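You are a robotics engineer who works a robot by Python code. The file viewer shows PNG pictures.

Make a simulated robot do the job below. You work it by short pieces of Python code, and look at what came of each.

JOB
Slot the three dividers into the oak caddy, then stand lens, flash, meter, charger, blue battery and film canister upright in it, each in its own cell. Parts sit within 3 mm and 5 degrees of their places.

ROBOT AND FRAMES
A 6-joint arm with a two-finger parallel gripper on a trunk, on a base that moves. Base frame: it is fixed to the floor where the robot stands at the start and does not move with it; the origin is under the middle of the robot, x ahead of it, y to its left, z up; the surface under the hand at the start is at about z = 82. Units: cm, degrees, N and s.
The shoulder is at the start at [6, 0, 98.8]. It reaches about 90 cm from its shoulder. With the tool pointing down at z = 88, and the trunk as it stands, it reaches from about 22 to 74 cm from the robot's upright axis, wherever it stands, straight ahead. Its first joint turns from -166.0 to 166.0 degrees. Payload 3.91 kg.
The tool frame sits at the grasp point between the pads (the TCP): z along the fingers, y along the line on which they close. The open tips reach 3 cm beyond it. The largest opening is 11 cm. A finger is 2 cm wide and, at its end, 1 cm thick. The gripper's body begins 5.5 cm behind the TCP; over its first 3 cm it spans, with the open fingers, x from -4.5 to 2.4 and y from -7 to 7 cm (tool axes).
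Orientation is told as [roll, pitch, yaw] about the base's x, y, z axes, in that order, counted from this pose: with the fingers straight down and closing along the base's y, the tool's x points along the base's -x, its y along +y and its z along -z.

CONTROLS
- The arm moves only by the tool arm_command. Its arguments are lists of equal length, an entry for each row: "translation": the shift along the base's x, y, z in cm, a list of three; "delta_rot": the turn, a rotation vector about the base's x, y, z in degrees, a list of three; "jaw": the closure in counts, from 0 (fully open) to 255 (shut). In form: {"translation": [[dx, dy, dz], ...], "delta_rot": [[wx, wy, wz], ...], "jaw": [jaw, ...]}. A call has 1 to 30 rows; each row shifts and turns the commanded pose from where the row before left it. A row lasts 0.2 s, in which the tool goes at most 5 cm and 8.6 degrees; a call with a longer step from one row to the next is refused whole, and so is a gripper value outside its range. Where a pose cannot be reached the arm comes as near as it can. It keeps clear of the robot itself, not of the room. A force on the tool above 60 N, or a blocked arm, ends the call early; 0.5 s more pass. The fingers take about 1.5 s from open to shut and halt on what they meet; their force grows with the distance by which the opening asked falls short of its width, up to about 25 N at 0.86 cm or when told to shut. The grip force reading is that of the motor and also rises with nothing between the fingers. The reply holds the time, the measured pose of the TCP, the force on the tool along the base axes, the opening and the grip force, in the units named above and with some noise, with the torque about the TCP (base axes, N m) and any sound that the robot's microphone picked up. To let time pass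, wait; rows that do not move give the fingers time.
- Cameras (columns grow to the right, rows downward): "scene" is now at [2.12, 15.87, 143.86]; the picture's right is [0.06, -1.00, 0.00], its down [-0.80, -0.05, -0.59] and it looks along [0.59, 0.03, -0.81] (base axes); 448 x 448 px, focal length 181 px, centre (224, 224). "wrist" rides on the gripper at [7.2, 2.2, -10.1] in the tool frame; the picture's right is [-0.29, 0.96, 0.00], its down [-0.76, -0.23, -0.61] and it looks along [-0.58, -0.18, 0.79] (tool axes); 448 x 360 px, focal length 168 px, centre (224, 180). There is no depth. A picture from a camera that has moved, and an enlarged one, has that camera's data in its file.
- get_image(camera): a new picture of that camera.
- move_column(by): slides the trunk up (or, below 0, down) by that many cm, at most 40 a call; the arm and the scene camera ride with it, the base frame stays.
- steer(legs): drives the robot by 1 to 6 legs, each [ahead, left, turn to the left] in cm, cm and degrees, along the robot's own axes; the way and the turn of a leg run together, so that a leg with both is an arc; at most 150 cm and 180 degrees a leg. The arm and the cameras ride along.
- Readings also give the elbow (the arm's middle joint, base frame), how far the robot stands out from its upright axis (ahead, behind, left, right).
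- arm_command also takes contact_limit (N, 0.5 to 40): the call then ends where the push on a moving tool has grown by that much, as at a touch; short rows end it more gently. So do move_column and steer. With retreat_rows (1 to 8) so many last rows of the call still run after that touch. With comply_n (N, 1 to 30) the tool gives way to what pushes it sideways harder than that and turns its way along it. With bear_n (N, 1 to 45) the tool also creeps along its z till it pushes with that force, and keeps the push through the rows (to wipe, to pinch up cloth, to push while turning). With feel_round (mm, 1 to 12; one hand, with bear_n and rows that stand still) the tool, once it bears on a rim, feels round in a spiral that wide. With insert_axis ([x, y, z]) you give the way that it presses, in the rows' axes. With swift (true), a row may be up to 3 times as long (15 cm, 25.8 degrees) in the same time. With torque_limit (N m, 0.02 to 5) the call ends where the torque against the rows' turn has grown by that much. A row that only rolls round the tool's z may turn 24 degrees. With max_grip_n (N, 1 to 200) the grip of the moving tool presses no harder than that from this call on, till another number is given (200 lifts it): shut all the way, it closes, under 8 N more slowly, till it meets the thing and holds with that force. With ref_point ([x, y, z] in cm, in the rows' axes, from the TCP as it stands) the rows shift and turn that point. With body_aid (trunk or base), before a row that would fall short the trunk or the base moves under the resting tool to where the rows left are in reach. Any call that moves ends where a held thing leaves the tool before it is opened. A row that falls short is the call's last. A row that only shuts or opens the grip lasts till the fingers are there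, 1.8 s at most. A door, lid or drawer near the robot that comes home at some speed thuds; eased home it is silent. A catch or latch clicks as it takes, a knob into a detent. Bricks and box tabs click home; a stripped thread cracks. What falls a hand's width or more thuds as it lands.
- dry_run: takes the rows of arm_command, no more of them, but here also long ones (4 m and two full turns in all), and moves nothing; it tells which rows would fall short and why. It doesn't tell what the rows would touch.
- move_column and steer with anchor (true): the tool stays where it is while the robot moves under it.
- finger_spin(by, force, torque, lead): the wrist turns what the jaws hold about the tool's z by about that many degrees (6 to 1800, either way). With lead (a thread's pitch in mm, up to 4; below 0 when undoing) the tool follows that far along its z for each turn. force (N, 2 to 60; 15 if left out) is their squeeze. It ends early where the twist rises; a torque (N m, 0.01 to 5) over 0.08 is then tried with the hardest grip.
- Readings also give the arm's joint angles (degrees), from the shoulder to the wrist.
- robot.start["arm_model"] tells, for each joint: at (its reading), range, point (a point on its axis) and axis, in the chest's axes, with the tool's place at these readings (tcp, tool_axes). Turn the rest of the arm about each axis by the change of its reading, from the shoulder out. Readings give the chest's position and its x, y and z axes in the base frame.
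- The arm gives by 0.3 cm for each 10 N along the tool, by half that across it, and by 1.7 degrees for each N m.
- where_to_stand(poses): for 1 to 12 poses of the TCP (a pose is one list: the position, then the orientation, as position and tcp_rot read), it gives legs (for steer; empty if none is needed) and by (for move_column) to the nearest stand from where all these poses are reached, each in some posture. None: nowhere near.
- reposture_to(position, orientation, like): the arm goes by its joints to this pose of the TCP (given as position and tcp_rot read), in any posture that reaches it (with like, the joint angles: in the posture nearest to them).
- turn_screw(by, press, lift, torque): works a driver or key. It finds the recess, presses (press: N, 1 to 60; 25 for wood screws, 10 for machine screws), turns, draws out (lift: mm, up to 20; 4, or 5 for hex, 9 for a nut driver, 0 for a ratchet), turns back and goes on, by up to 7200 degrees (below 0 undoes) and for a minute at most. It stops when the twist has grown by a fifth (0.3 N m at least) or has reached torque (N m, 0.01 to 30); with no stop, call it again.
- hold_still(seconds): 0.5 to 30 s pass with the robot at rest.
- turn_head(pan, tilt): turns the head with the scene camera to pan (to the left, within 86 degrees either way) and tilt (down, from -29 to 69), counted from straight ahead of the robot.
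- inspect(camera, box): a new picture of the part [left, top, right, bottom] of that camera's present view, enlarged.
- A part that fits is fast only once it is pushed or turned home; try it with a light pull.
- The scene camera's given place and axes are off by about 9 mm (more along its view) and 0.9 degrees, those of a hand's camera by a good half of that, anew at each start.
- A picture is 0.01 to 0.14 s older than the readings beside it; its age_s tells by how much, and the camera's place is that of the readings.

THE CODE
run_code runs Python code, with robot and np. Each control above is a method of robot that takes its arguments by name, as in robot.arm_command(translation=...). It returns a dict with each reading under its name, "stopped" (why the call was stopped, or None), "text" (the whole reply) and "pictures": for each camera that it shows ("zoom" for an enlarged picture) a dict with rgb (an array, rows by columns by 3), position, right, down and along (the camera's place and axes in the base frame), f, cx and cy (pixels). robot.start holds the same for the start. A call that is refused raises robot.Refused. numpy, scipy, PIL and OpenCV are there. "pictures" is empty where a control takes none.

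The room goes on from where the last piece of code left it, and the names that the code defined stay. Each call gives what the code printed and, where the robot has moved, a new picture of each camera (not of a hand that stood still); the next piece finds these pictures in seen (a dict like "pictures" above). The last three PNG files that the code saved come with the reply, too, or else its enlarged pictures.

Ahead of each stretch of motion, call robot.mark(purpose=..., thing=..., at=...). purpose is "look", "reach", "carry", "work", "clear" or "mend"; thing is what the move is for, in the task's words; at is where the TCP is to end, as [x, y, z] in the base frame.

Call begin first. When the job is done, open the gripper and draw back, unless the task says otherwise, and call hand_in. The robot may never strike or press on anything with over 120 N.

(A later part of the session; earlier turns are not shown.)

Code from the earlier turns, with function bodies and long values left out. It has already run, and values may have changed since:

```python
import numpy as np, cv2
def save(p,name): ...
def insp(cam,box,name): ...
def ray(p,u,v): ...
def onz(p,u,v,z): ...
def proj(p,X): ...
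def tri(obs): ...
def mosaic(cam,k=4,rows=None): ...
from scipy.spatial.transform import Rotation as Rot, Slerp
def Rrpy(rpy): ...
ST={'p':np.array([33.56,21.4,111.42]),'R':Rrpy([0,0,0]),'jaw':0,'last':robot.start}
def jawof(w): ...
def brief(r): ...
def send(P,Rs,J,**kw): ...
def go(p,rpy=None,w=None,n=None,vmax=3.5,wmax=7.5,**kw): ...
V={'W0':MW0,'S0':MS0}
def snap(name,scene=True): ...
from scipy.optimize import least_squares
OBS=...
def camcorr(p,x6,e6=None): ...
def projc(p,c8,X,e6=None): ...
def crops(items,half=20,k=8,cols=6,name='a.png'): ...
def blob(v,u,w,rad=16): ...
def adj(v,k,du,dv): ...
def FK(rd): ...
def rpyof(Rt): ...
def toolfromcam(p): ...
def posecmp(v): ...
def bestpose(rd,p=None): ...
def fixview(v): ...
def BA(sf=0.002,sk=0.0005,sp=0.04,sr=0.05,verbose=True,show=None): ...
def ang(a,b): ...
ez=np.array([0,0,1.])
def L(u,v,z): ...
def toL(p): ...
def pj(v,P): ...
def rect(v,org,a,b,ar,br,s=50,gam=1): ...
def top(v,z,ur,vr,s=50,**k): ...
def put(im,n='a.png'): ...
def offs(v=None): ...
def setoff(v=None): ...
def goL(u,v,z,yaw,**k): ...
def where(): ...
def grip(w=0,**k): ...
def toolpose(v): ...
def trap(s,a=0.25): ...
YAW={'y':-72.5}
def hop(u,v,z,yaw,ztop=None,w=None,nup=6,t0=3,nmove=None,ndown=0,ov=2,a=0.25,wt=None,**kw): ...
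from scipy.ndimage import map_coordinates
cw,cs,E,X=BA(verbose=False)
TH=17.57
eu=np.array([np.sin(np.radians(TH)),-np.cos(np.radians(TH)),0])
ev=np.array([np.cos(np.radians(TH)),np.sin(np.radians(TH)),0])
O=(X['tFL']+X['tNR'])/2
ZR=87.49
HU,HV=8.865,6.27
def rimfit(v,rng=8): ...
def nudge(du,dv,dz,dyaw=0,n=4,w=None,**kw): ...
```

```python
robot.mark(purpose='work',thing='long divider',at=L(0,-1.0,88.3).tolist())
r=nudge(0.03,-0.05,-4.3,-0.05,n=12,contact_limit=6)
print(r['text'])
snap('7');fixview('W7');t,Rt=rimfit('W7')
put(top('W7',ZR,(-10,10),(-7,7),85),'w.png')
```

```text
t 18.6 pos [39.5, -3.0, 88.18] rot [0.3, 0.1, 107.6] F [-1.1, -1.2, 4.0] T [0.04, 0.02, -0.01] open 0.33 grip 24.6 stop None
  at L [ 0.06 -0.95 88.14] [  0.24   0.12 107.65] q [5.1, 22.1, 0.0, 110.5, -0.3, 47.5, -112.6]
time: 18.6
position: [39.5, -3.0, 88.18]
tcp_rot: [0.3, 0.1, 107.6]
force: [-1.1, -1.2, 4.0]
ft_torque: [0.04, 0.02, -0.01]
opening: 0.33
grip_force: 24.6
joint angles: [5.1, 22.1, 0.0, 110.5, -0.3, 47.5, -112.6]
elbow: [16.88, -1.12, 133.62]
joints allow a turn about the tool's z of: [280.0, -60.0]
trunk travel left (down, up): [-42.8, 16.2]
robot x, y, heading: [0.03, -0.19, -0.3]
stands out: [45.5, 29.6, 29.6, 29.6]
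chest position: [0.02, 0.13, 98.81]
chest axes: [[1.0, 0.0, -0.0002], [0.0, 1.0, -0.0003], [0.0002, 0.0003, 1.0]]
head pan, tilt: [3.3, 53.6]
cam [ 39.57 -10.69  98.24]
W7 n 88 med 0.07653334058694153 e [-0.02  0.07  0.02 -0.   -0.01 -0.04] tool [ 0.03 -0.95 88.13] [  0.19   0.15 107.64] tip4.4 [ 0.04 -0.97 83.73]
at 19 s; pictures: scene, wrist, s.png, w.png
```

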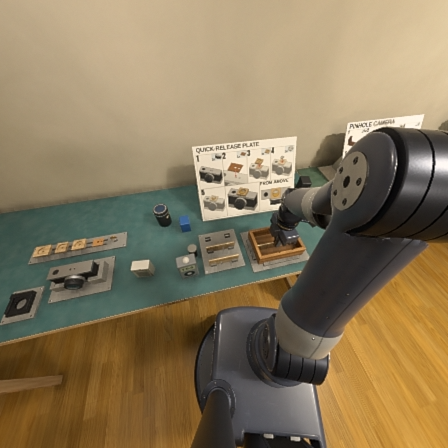

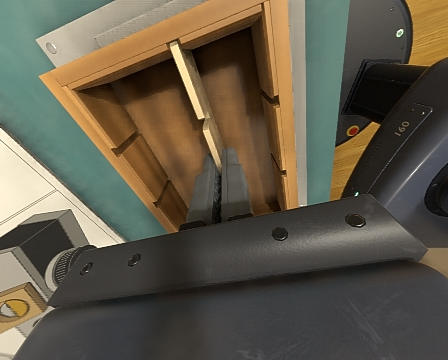

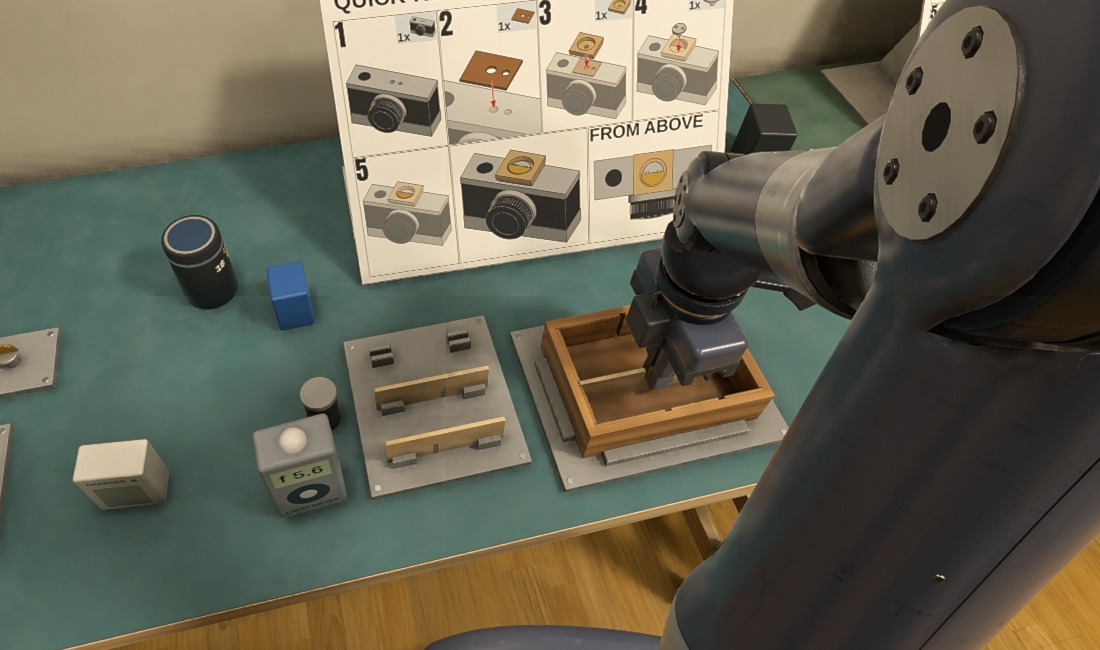

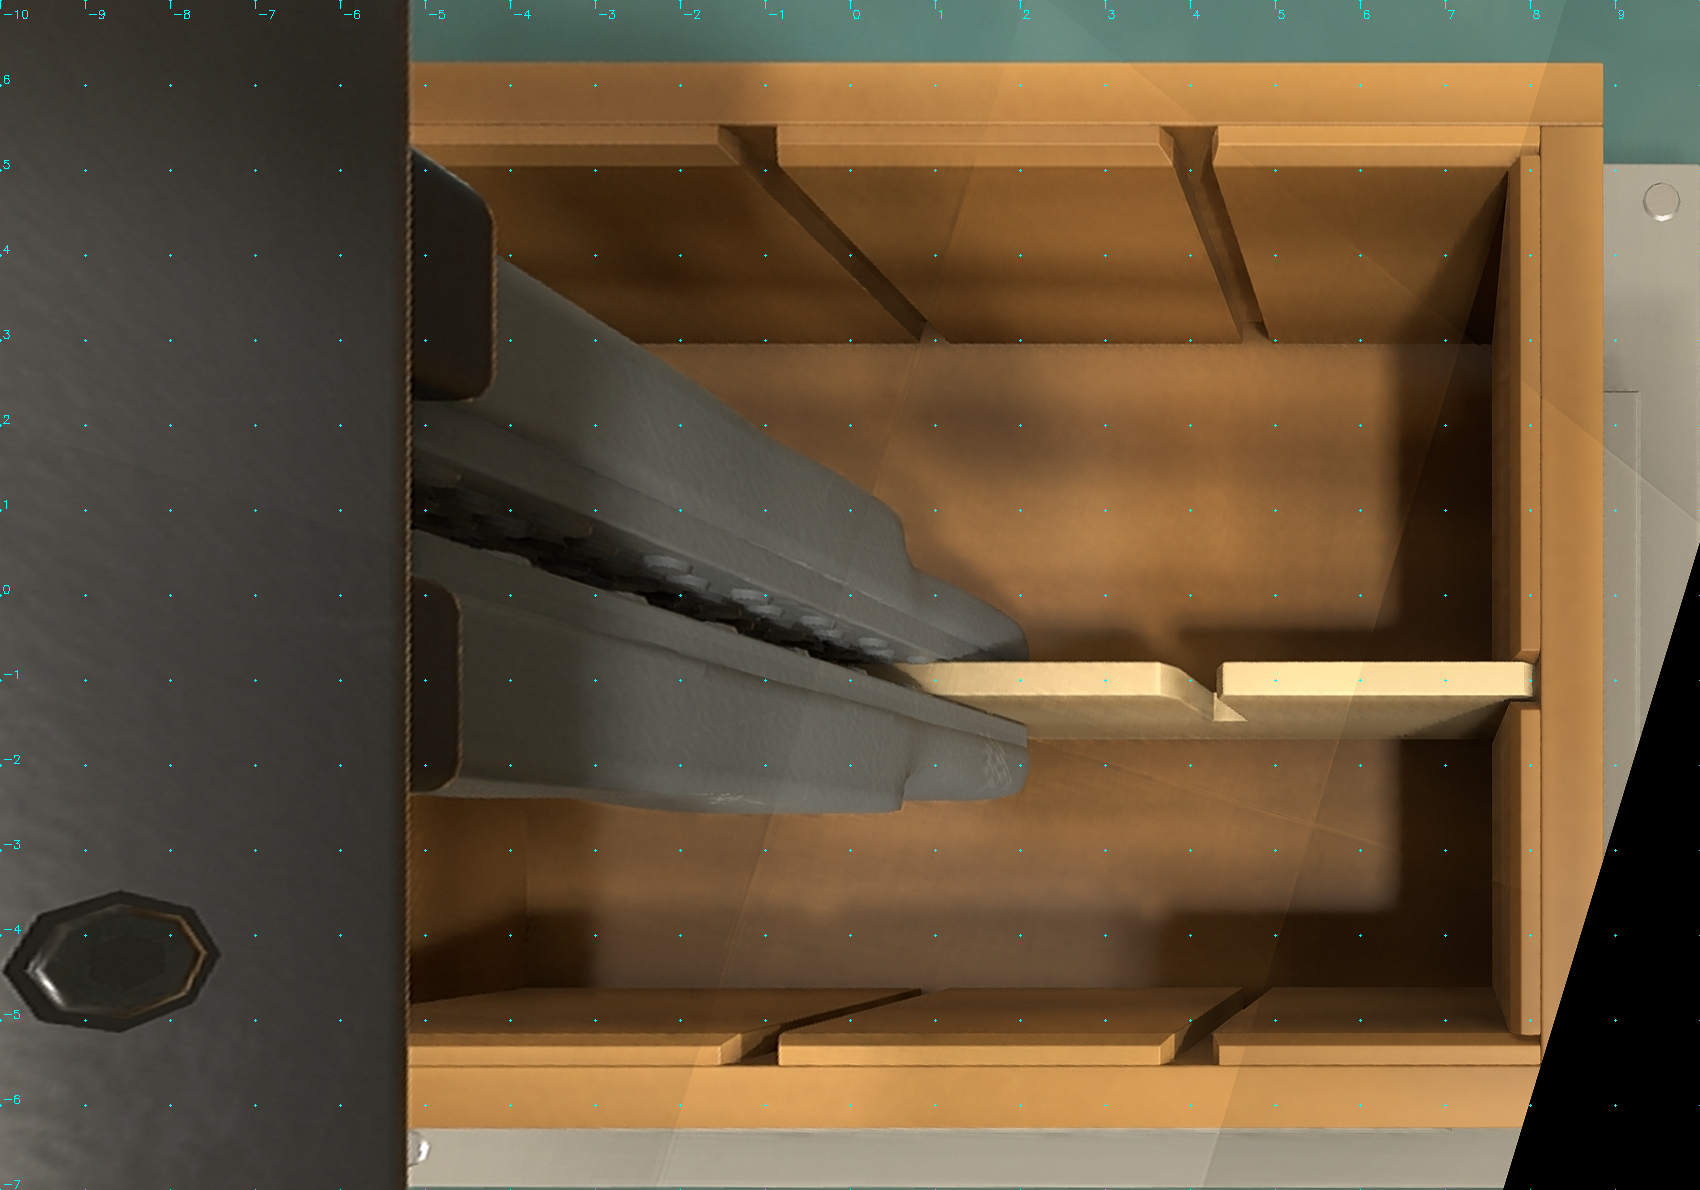

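```python
V['Sf7']=insp('scene',[270,150,345,225],'f.png')
robot.mark(purpose='clear',thing='long divider',at=L(0,-1.0,93).tolist())
grip(2.2)
robot.mark(purpose='reach',thing='short divider',at=L(-21.86,2.95,87.4).tolist())
print({k:toL(X[k]) for k in ['aL','aR','bL','bR']})
r=hop(-21.86,2.98,91.0,107.57,ztop=93.5,nup=6,t0=4,ndown=5,ov=4)
snap('8');fixview('W8')
print({k:pj('W8',X[k]) for k in ['rNL','rNR','rFL','rFR','bR','aR']})
```

```text
t 20.0 pos [39.51, -3.01, 88.09] rot [0.4, 0.2, 107.6] F [-0.4, -0.3, -1.5] T [-0.01, 0.05, 0.02] open 2.24 grip 0.0 stop None
{'aL': array([-26.41,  -2.5 ,  86.58]), 'aR': array([-15.55,  -2.52,  86.55]), 'bL': array([-26.41,   2.98,  86.56]), 'bR': array([-15.53,   2.98,  86.54])}
t 23.3 pos [36.5, 18.92, 91.15] rot [0.4, 0.2, 107.6] F [1.0, -0.1, -0.2] T [0.01, -0.01, 0.02] open 2.24 grip 0.1 stop None
  at L [-21.8    2.84  91.08] [  0.34   0.18 107.68] q [-31.9, 21.4, 0.0, 104.5, -0.1, 54.4, -75.8]
cam [ 36.46  11.41 101.15]
{'rNL': array([1182.27,  652.51]), 'rNR': array([1150.73,   70.06]), 'rFL': array([721.05, 766.75]), 'rFR': array([462.34, 340.76]), 'bR': array([776.34, 307.7 ]), 'aR': array([1084.65,  195.96])}
at 23 s; pictures: scene, wrist, f.png, w.png, s.png
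```

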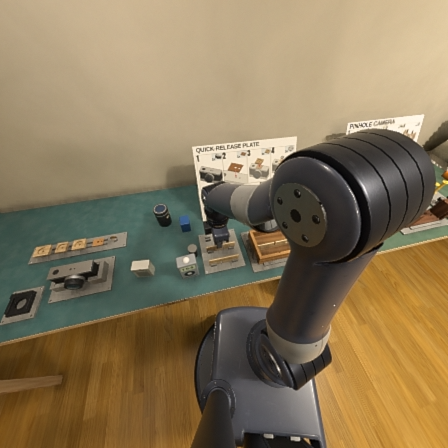

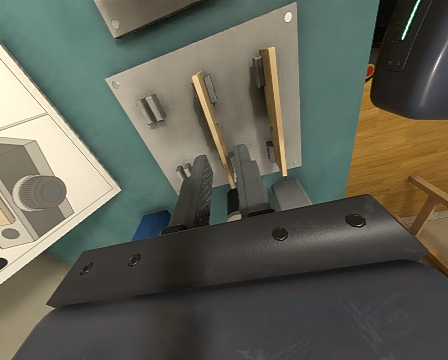

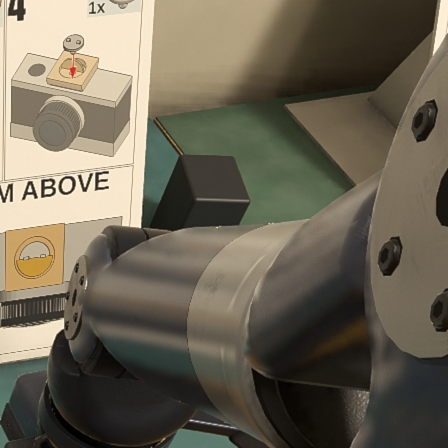

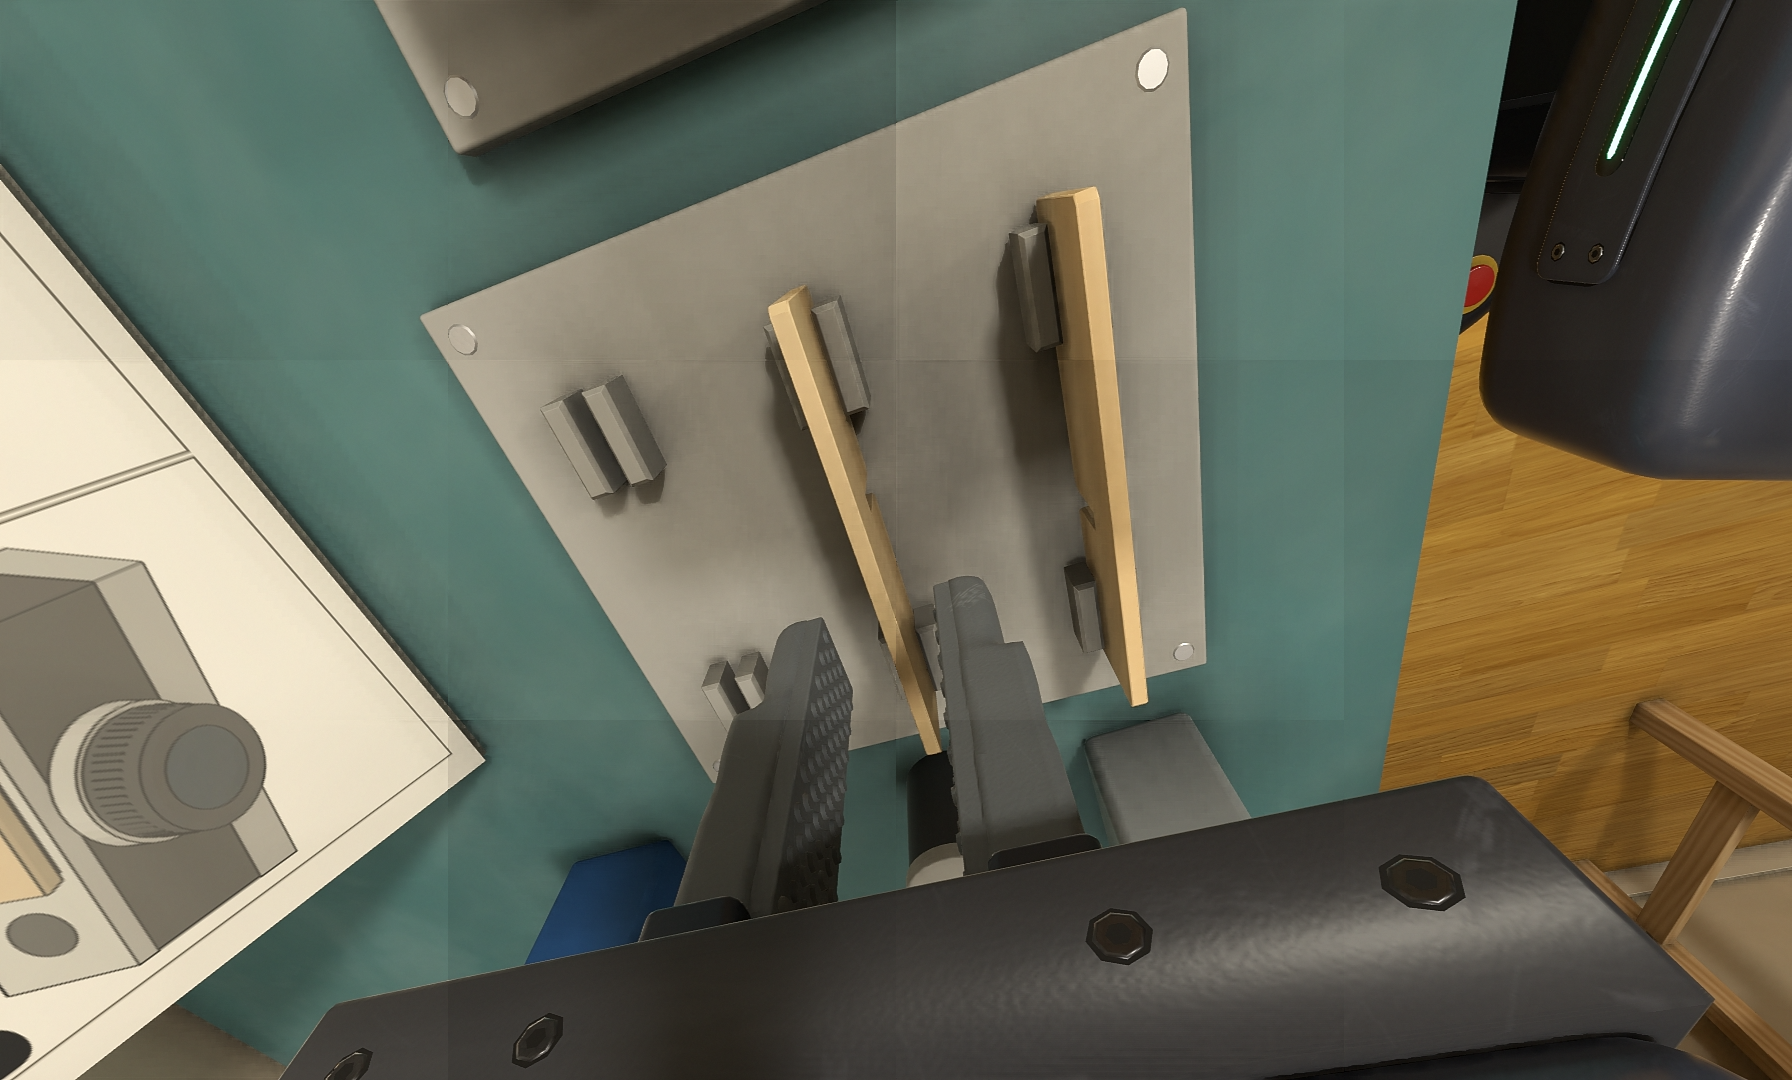

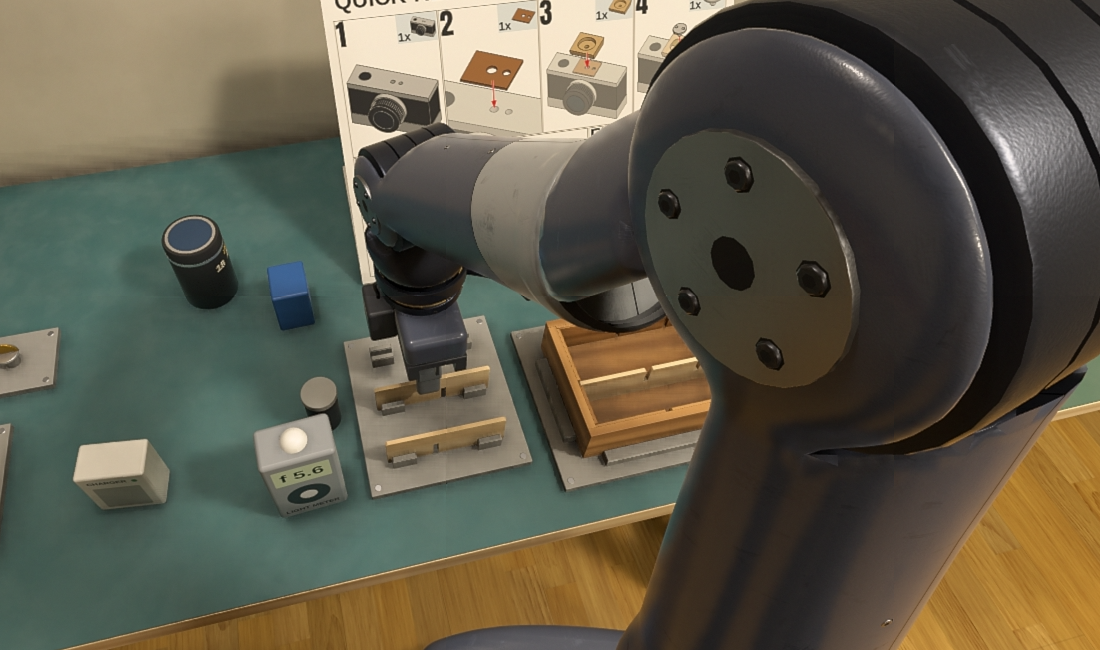

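```python
OBS['W8']={'rNL':(1183.7,651.5),'rNR':blob('W8',1152,69,30),'rFR':(462.3,339),'cFL':(461,96),'in1':(451.5,753.5),'aL':(1140,704.5),'bR':(777.5,305.5),'aR':(1086.5,193)}
cw,cs,E,X=BA(show=['tNL','tNR','tFL']);print(toL((X['tFL']+X['tNR'])/2))
t,Rt=toolpose('W8');tl=toL(t);print(tl,rpyof(Rt),toL(X['bL']),toL(X['bR']))
vb=(toL(X['bL'])[1]+toL(X['bR'])[1])/2
r=nudge(-21.86-tl[0],vb-tl[1],87.4-tl[2],-0.1,n=5)
r=grip(0)
snap('9',scene=False);fixview('W9')
print({k:pj('W9',X[k]) for k in ['rNL','rNR','rFL','rFR','bR','aR']})
```

```text
cost 75.57300878218592 146
cw [ 0.067 -0.162  0.624  0.315  0.157  0.264  0.     0.   ] [0.021 0.148 0.195 0.065 0.062 0.052 0.001 0.   ]
cs [ 0.724 -0.79  -1.034  0.884  0.008 -1.032 -0.    -0.   ] [0.184 0.327 0.263 0.248 0.145 0.083 0.002 0.   ]
{'W0': array([-0.03, -0.03, -0.  , -0.02,  0.02, -0.05]), 'W1': array([ 0.03,  0.05, -0.02,  0.04, -0.02,  0.02]), 'W2': array([ 0.02,  0.02, -0.02,  0.04, -0.03,  0.02]), 'W3': array([-0.02, -0.04, -0.01, -0.02,  0.02,  0.03]), 'W5': array([-0.02, -0.01,  0.06,  0.02,  0.01, -0.01]), 'W8': array([ 0.02,  0.02,  0.  ,  0.01, -0.01,  0.  ])}
{'t': array([0.97, 0.08, 2.88]), 's': array([0.97, 1.49, 0.01]), 'b': array([-0.97,  0.08,  2.88])}
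tFL [43.64  7.67 87.44] [0.04 0.06 0.25]
tNL [31.66  3.9  87.46] [0.03 0.04 0.25]
tNR [ 37.04 -13.03  87.5 ] [0.04 0.05 0.26]
[ 0.   -0.01 87.47]
[-21.82   2.82  91.06] [  0.3    0.18 107.71] [-26.4    2.98  86.56] [-15.52   2.98  86.53]
t 24.8 pos [36.53, 18.98, 87.39] rot [0.4, 0.2, 107.6] F [-0.1, 1.0, -0.2] T [-0.01, 0.01, -0.01] open 2.24 grip 0.0 stop None
  at L [-21.81   2.93  87.36] [  0.34   0.17 107.63] q [-31.8, 26.0, 0.0, 106.4, -0.1, 47.9, -75.8]
t 25.3 pos [36.58, 18.93, 87.44] rot [0.3, -0.3, 107.7] F [-0.5, 0.6, 0.9] T [0.0, -0.01, -0.02] open 0.36 grip 24.9 stop None
cam [36.71 11.39 97.51]
{'rNL': array([1236.99,  721.93]), 'rNR': array([1241.47,   23.5 ]), 'rFL': array([703.21, 843.66]), 'rFR': array([368.66, 368.61]), 'bR': array([751.79, 337.05]), 'aR': array([1169.71,  187.04])}
at 25 s; pictures: scene, wrist, w.png
```

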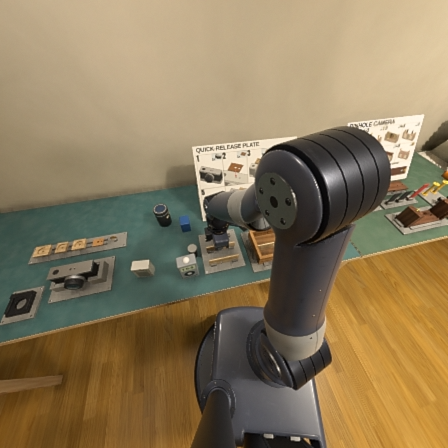

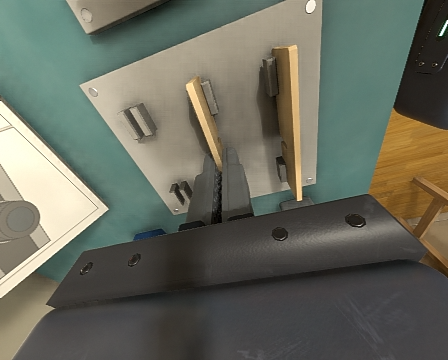

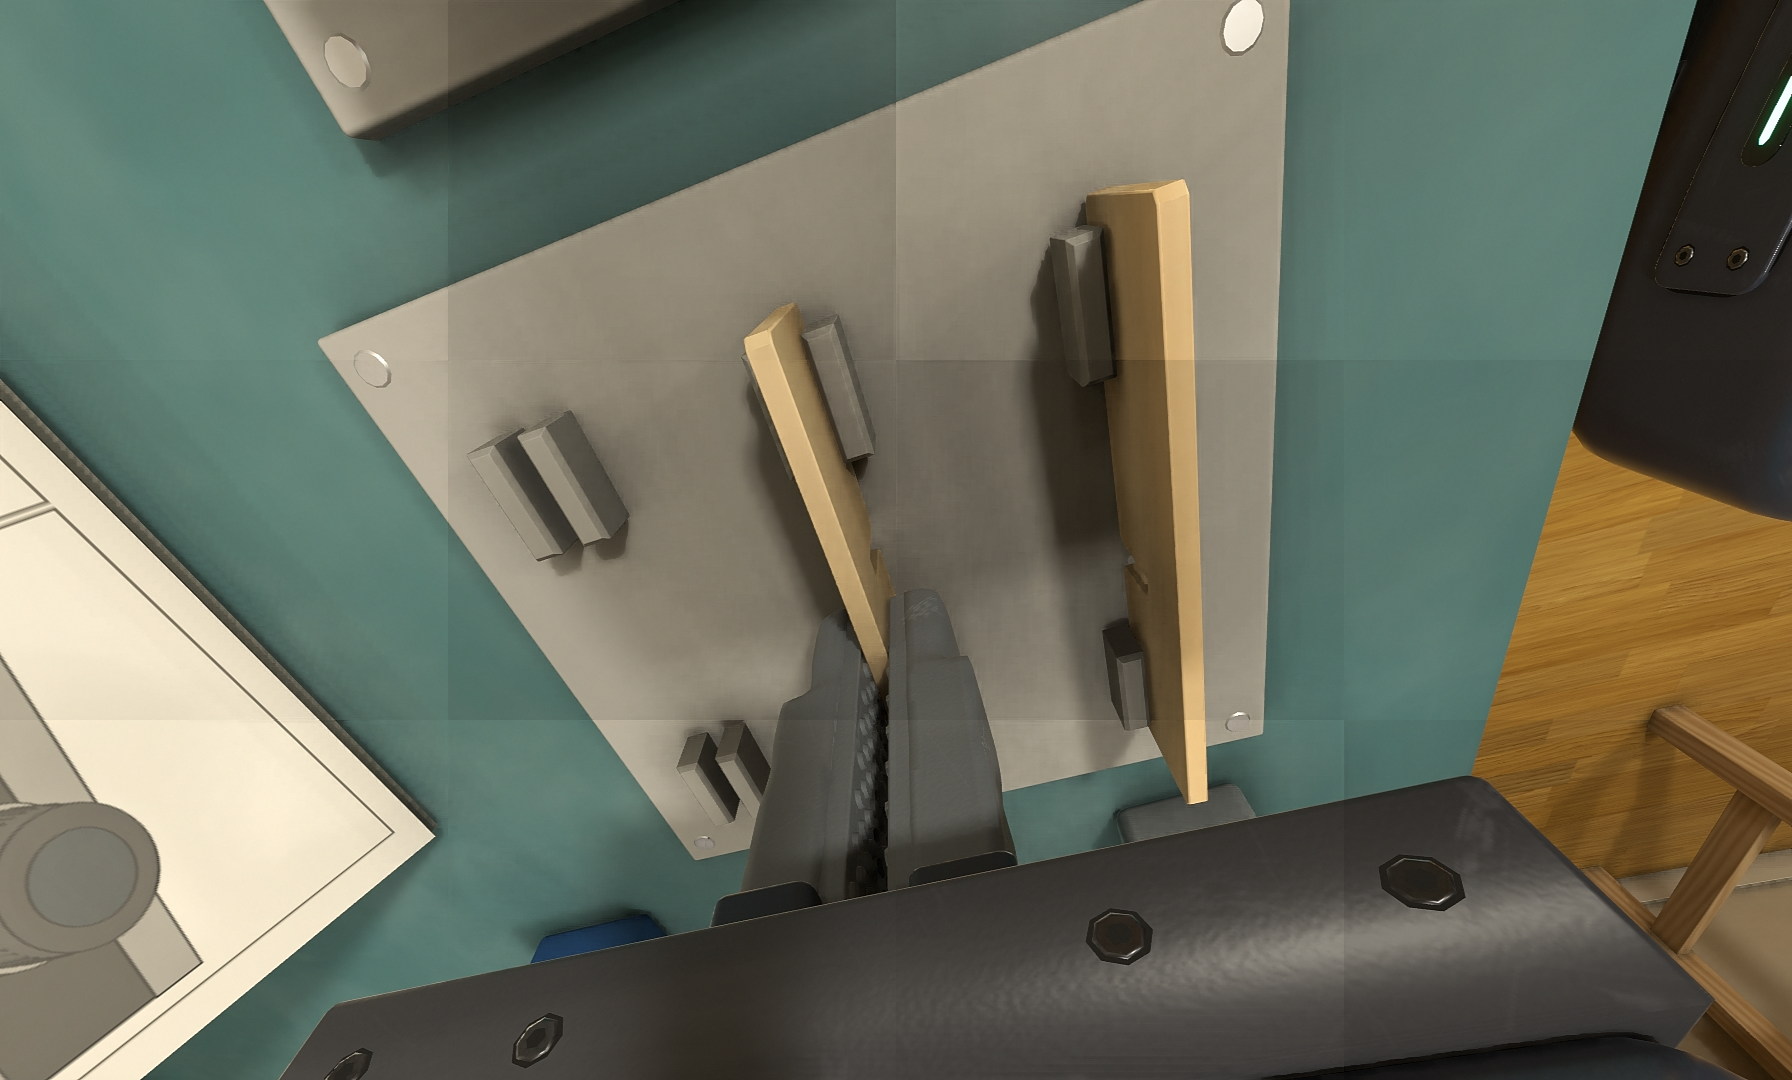

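```python
def pnp(v,obs):
    f=lambda e:np.r_[(projc(V[v],cw,[X[k] for k in obs],e)-np.array(list(obs.values()))).ravel()/0.7,e/np.array([.08]*3+[.06]*3)]
    s=least_squares(f,np.zeros(6));E[v]=s.x;t,Rt=toolpose(v);print(v,'res',abs(s.fun[:-6]).max()*.7,s.x,toL(t),rpyof(Rt));return t,Rt
t,Rt=pnp('W9',{'rNL':(1237.7,721.3),'rFL':(704,843),'rFR':(372,368.3),'cFL':(347,60),'in1':(394,832)})
hold=(L(-20.96,2.98,82.86)-t)@Rt;print(hold, eu@Rt)
hold[1]=0
robot.mark(purpose='carry',thing='short divider',at=L(4.0,hold[0],88.2).tolist())
r=hop(4.0,hold[0]+0.1,92.9,17.57,ztop=93.8,nup=6,t0=3,ndown=4,ov=4)
snap('10');fixview('W10');t,Rt=rimfit('W10');print('bottom centre',toL(t+Rt@hold))
put(top('W10',ZR,(-10,10),(-7,7),85),'t.png')
```

```text
W9 res 0.6396162981210409 [ 0.04  0.    0.04  0.   -0.03  0.04] [-21.74   2.99  87.43] [  0.23  -0.27 107.69]
[ 0.8  -0.01  4.57] [ 1.  0. -0.]
t 30.0 pos [42.23, -6.42, 93.03] rot [0.2, 0.2, 17.8] F [-0.2, -0.5, -0.2] T [0.0, -0.03, -0.03] open 0.33 grip 24.8 stop None
  at L [ 4.14  0.72 92.95] [ 0.2   0.17 17.72] q [10.1, 20.7, 0.0, 101.4, 0.1, 58.1, -27.8]
cam [ 34.68  -6.53 102.99]
W10 n 133 med 0.30841815325612587 e [ 0.18 -0.02  0.03 -0.03  0.05 -0.14] tool [ 4.22  0.84 92.94] [ 0.2   0.24 17.61] tip4.4 [ 4.21  0.83 88.54]
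bottom centre [ 4.21  0.03 88.37]
at 30 s; pictures: scene, wrist, w.png, s.png, t.png
```

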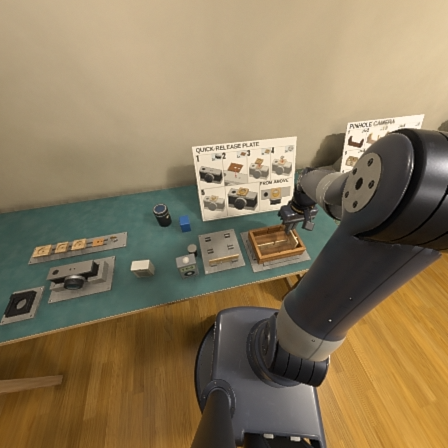

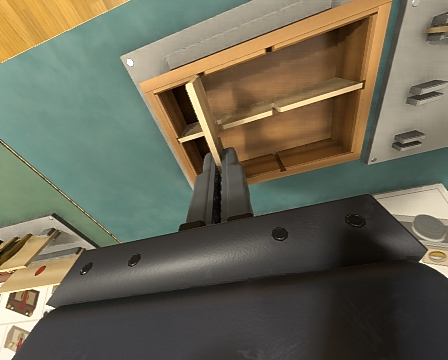

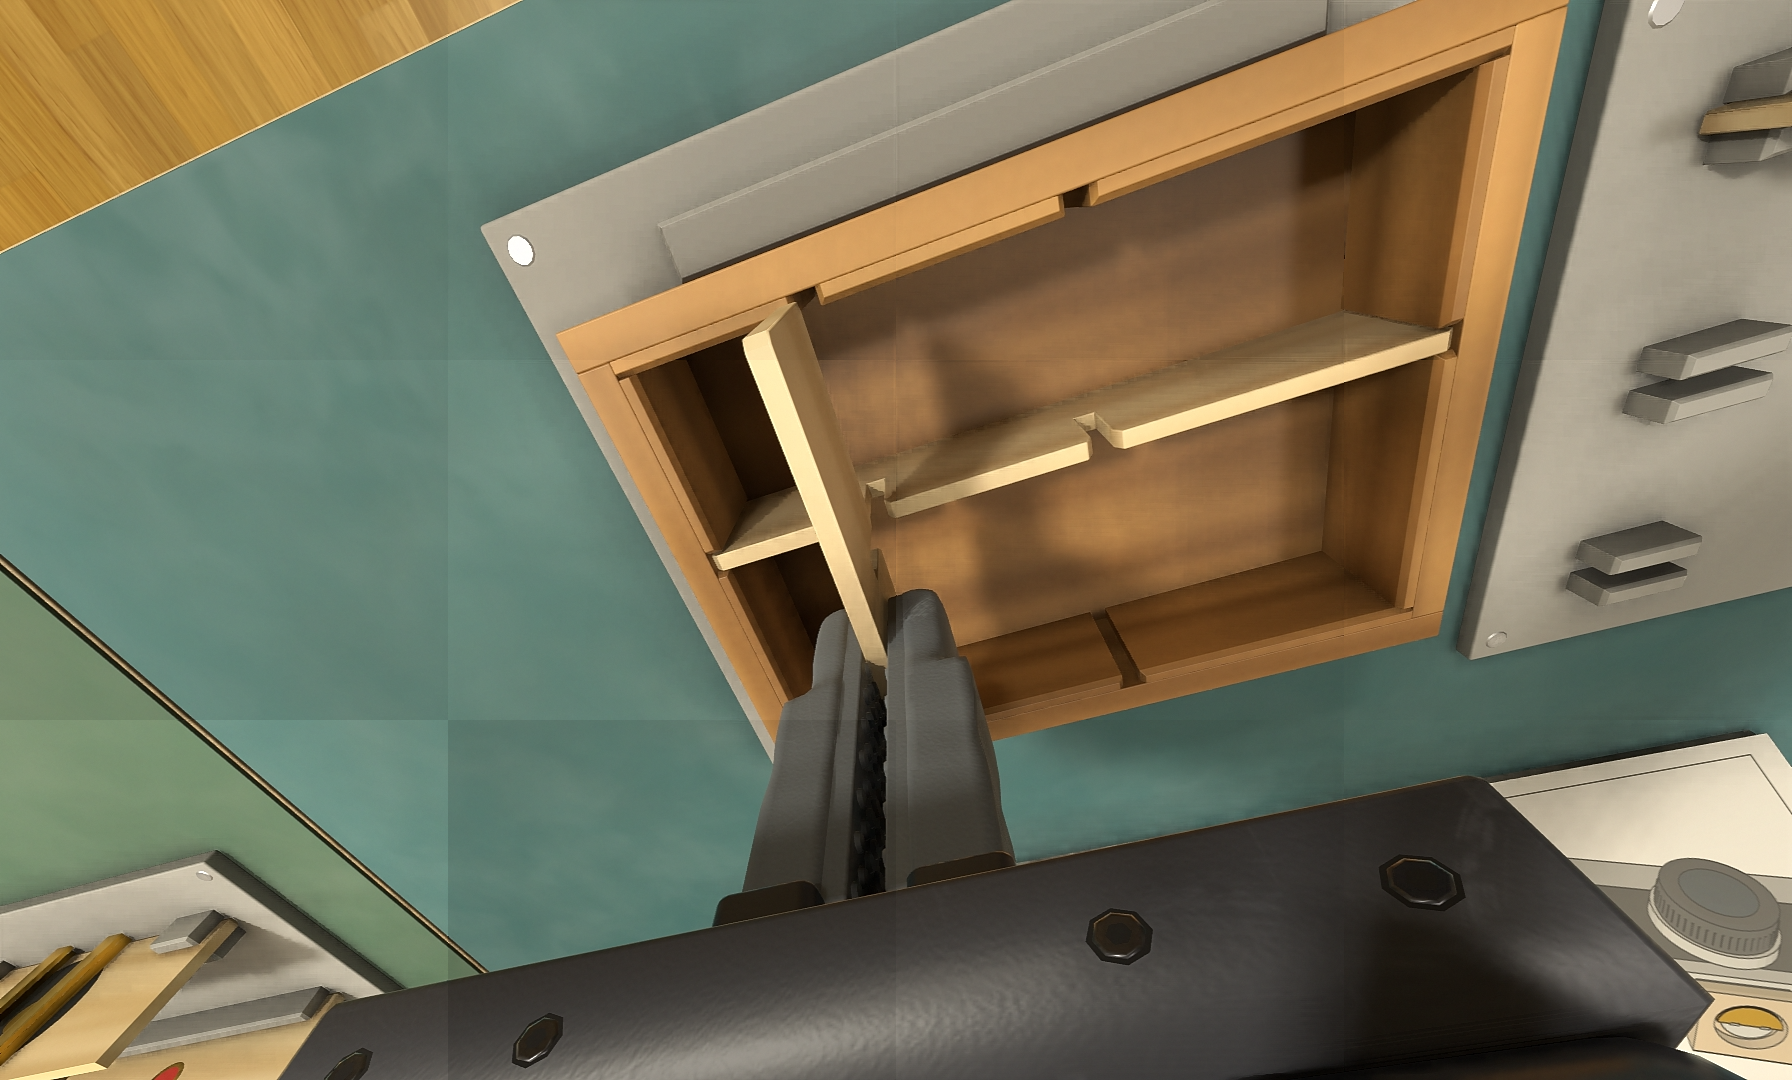

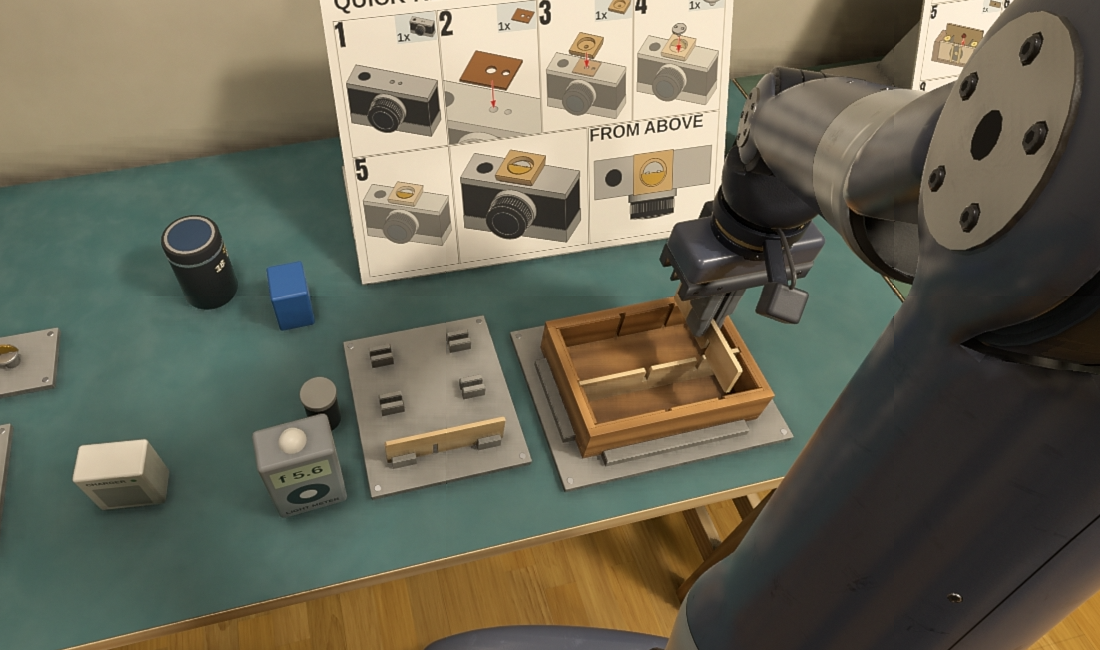

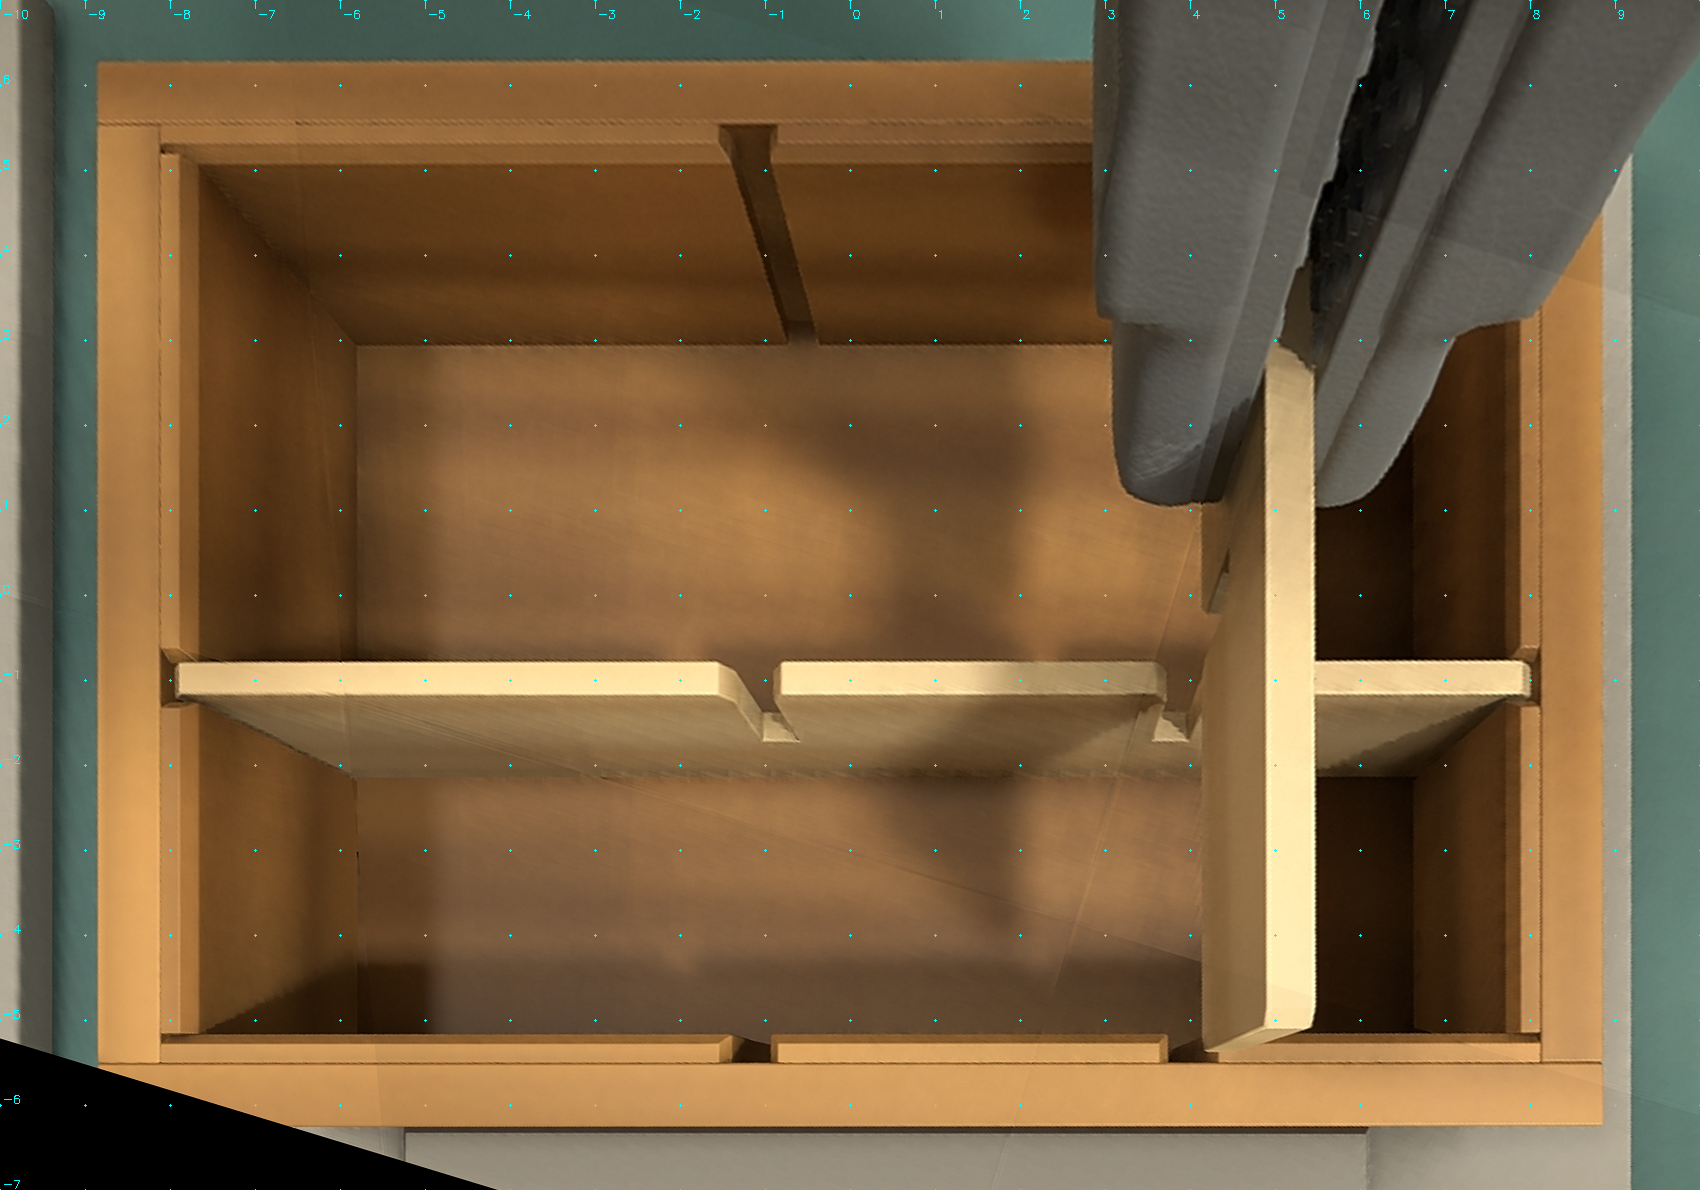

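```python
def insert(du,dv,dz,dyaw=0,first=0.5,lim=6,n=11):
    p0=ST['p'].copy();R0=ST['R'];P=[];Rs=[]
    for s in [.45,.85,1.]:
        P.append(p0+s*(du*eu+dv*ev)-ez*first*len(P)/3-ez*first/3);Rs.append(Rot.from_rotvec([0,0,dyaw*s],degrees=True)*R0)
    p1=P[-1]
    for s in trap(np.arange(1,n+1)/n,.15): P.append(p1+ez*(dz+first)*s);Rs.append(Rs[2])
    YAW['y']+=dyaw
    r=send(P,Rs,[ST['jaw']]*len(P),contact_limit=lim);where();return r
robot.mark(purpose='work',thing='short divider',at=L(4.0,0.8,88.2).tolist())
r=insert(-0.2,-0.04,88.1-92.94,-0.04)
snap('11');fixview('W11');t,Rt=rimfit('W11');print('bottom centre',toL(t+Rt@hold))
put(top('W11',ZR,(-10,10),(-7,7),85),'w.png')
```

```text
t 33.0 pos [42.42, -6.26, 88.3] rot [0.1, 0.2, 17.8] F [-1.0, -1.8, 1.0] T [-0.02, -0.07, 0.02] open 0.33 grip 24.5 stop None
  at L [ 4.12  0.78 88.17] [ 0.12  0.13 17.72] q [9.8, 25.9, 0.0, 104.5, 0.1, 49.7, -27.5]
cam [34.65 -6.32 98.36]
W11 n 123 med 0.20041252063200937 e [ 0.02  0.14  0.1  -0.06  0.02 -0.22] tool [ 3.97  0.8  88.28] [ 0.09  0.18 17.51] tip4.4 [ 3.96  0.79 83.88]
bottom centre [ 3.96 -0.01 83.71]
at 33 s; pictures: scene, wrist, s.png, w.png
```

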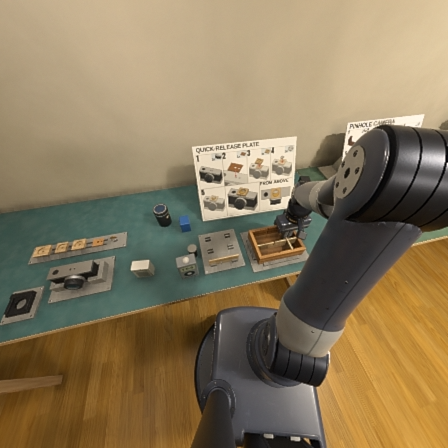

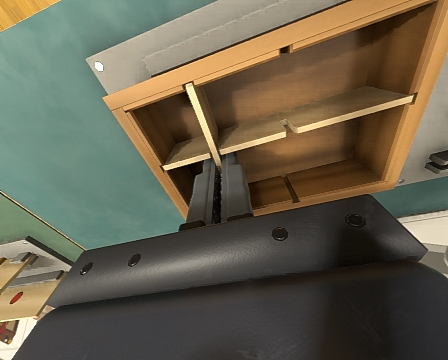

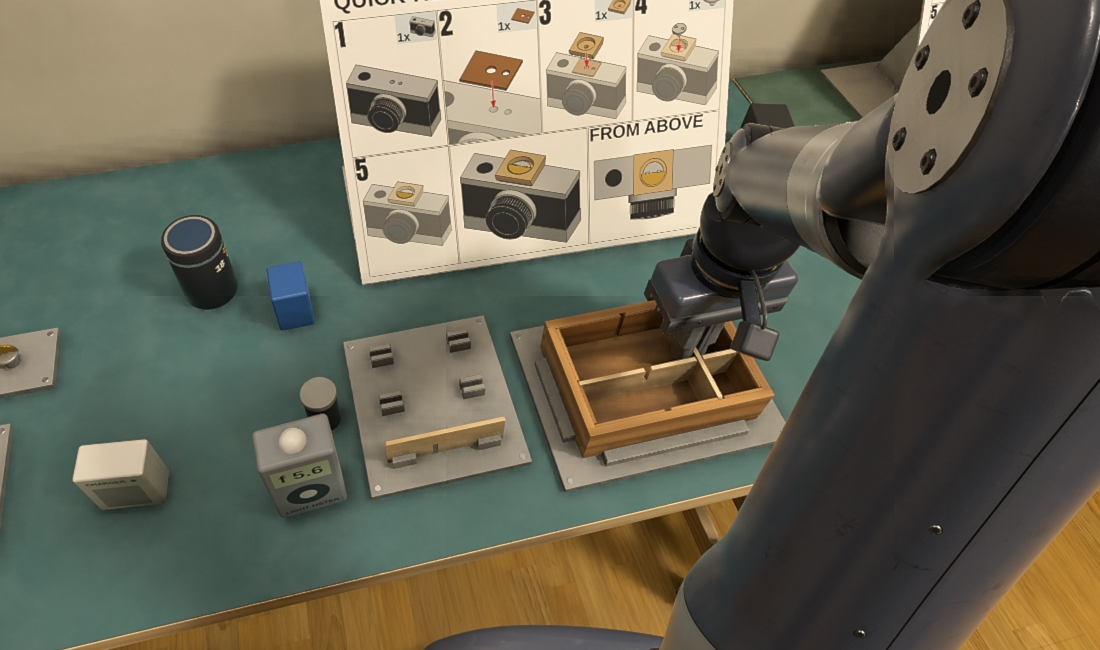

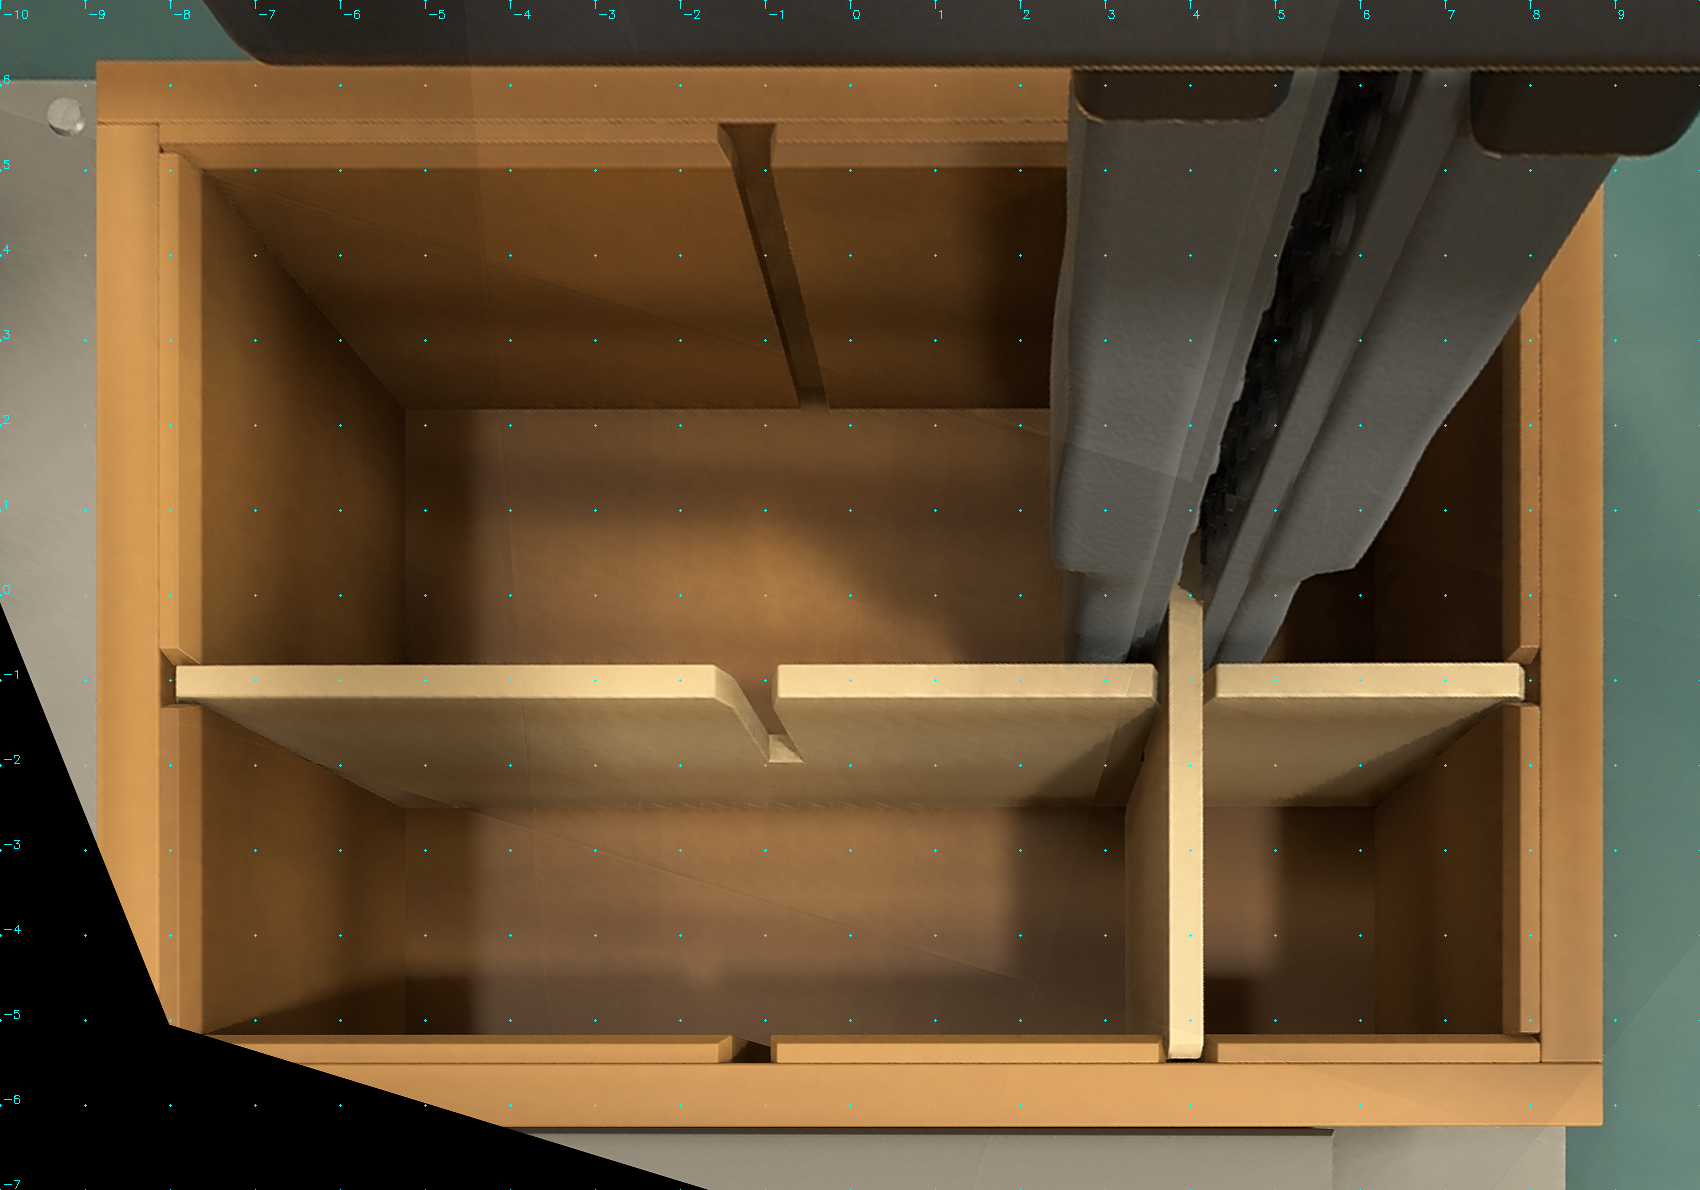

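```python
robot.mark(purpose='clear',thing='short divider',at=L(4,0.8,93).tolist())
grip(2.0)
robot.mark(purpose='reach',thing='short divider',at=L(-20.1,-2.5,87.4).tolist())
r=hop(-20.15,-2.45,91.0,-72.43,ztop=93.5,nup=6,t0=4,ndown=6,ov=5)
snap('12');fixview('W12')
print({k:pj('W12',X[k]) for k in ['rNL','rNR','rFL','rFR','cNL','cFL','in1']})
```

```text
t 33.8 pos [42.32, -6.24, 88.2] rot [0.1, 0.1, 17.8] F [0.4, -0.4, 0.0] T [-0.02, -0.01, -0.01] open 2.05 grip 0.2 stop None
t 38.2 pos [32.04, 15.65, 90.93] rot [0.2, 0.1, -72.3] F [0.4, 0.3, -0.5] T [0.0, -0.05, -0.01] open 2.05 grip 0.1 stop None
  at L [-19.9   -2.48  90.97] [  0.19   0.12 -72.33] q [-31.0, 13.7, 0.0, 114.6, 0.1, 51.5, 103.3]
cam [ 31.81  23.14 101.23]
{'rNL': array([677.84, 239.12]), 'rNR': array([874.68, 722.76]), 'rFL': array([1485.26,  -81.86]), 'rFR': array([1383.96,  596.78]), 'cNL': array([819.18, 816.13]), 'cFL': array([1281.46,  711.25]), 'in1': array([1962.83,  -10.05])}
at 38 s; pictures: scene, wrist, w.png, s.png
```

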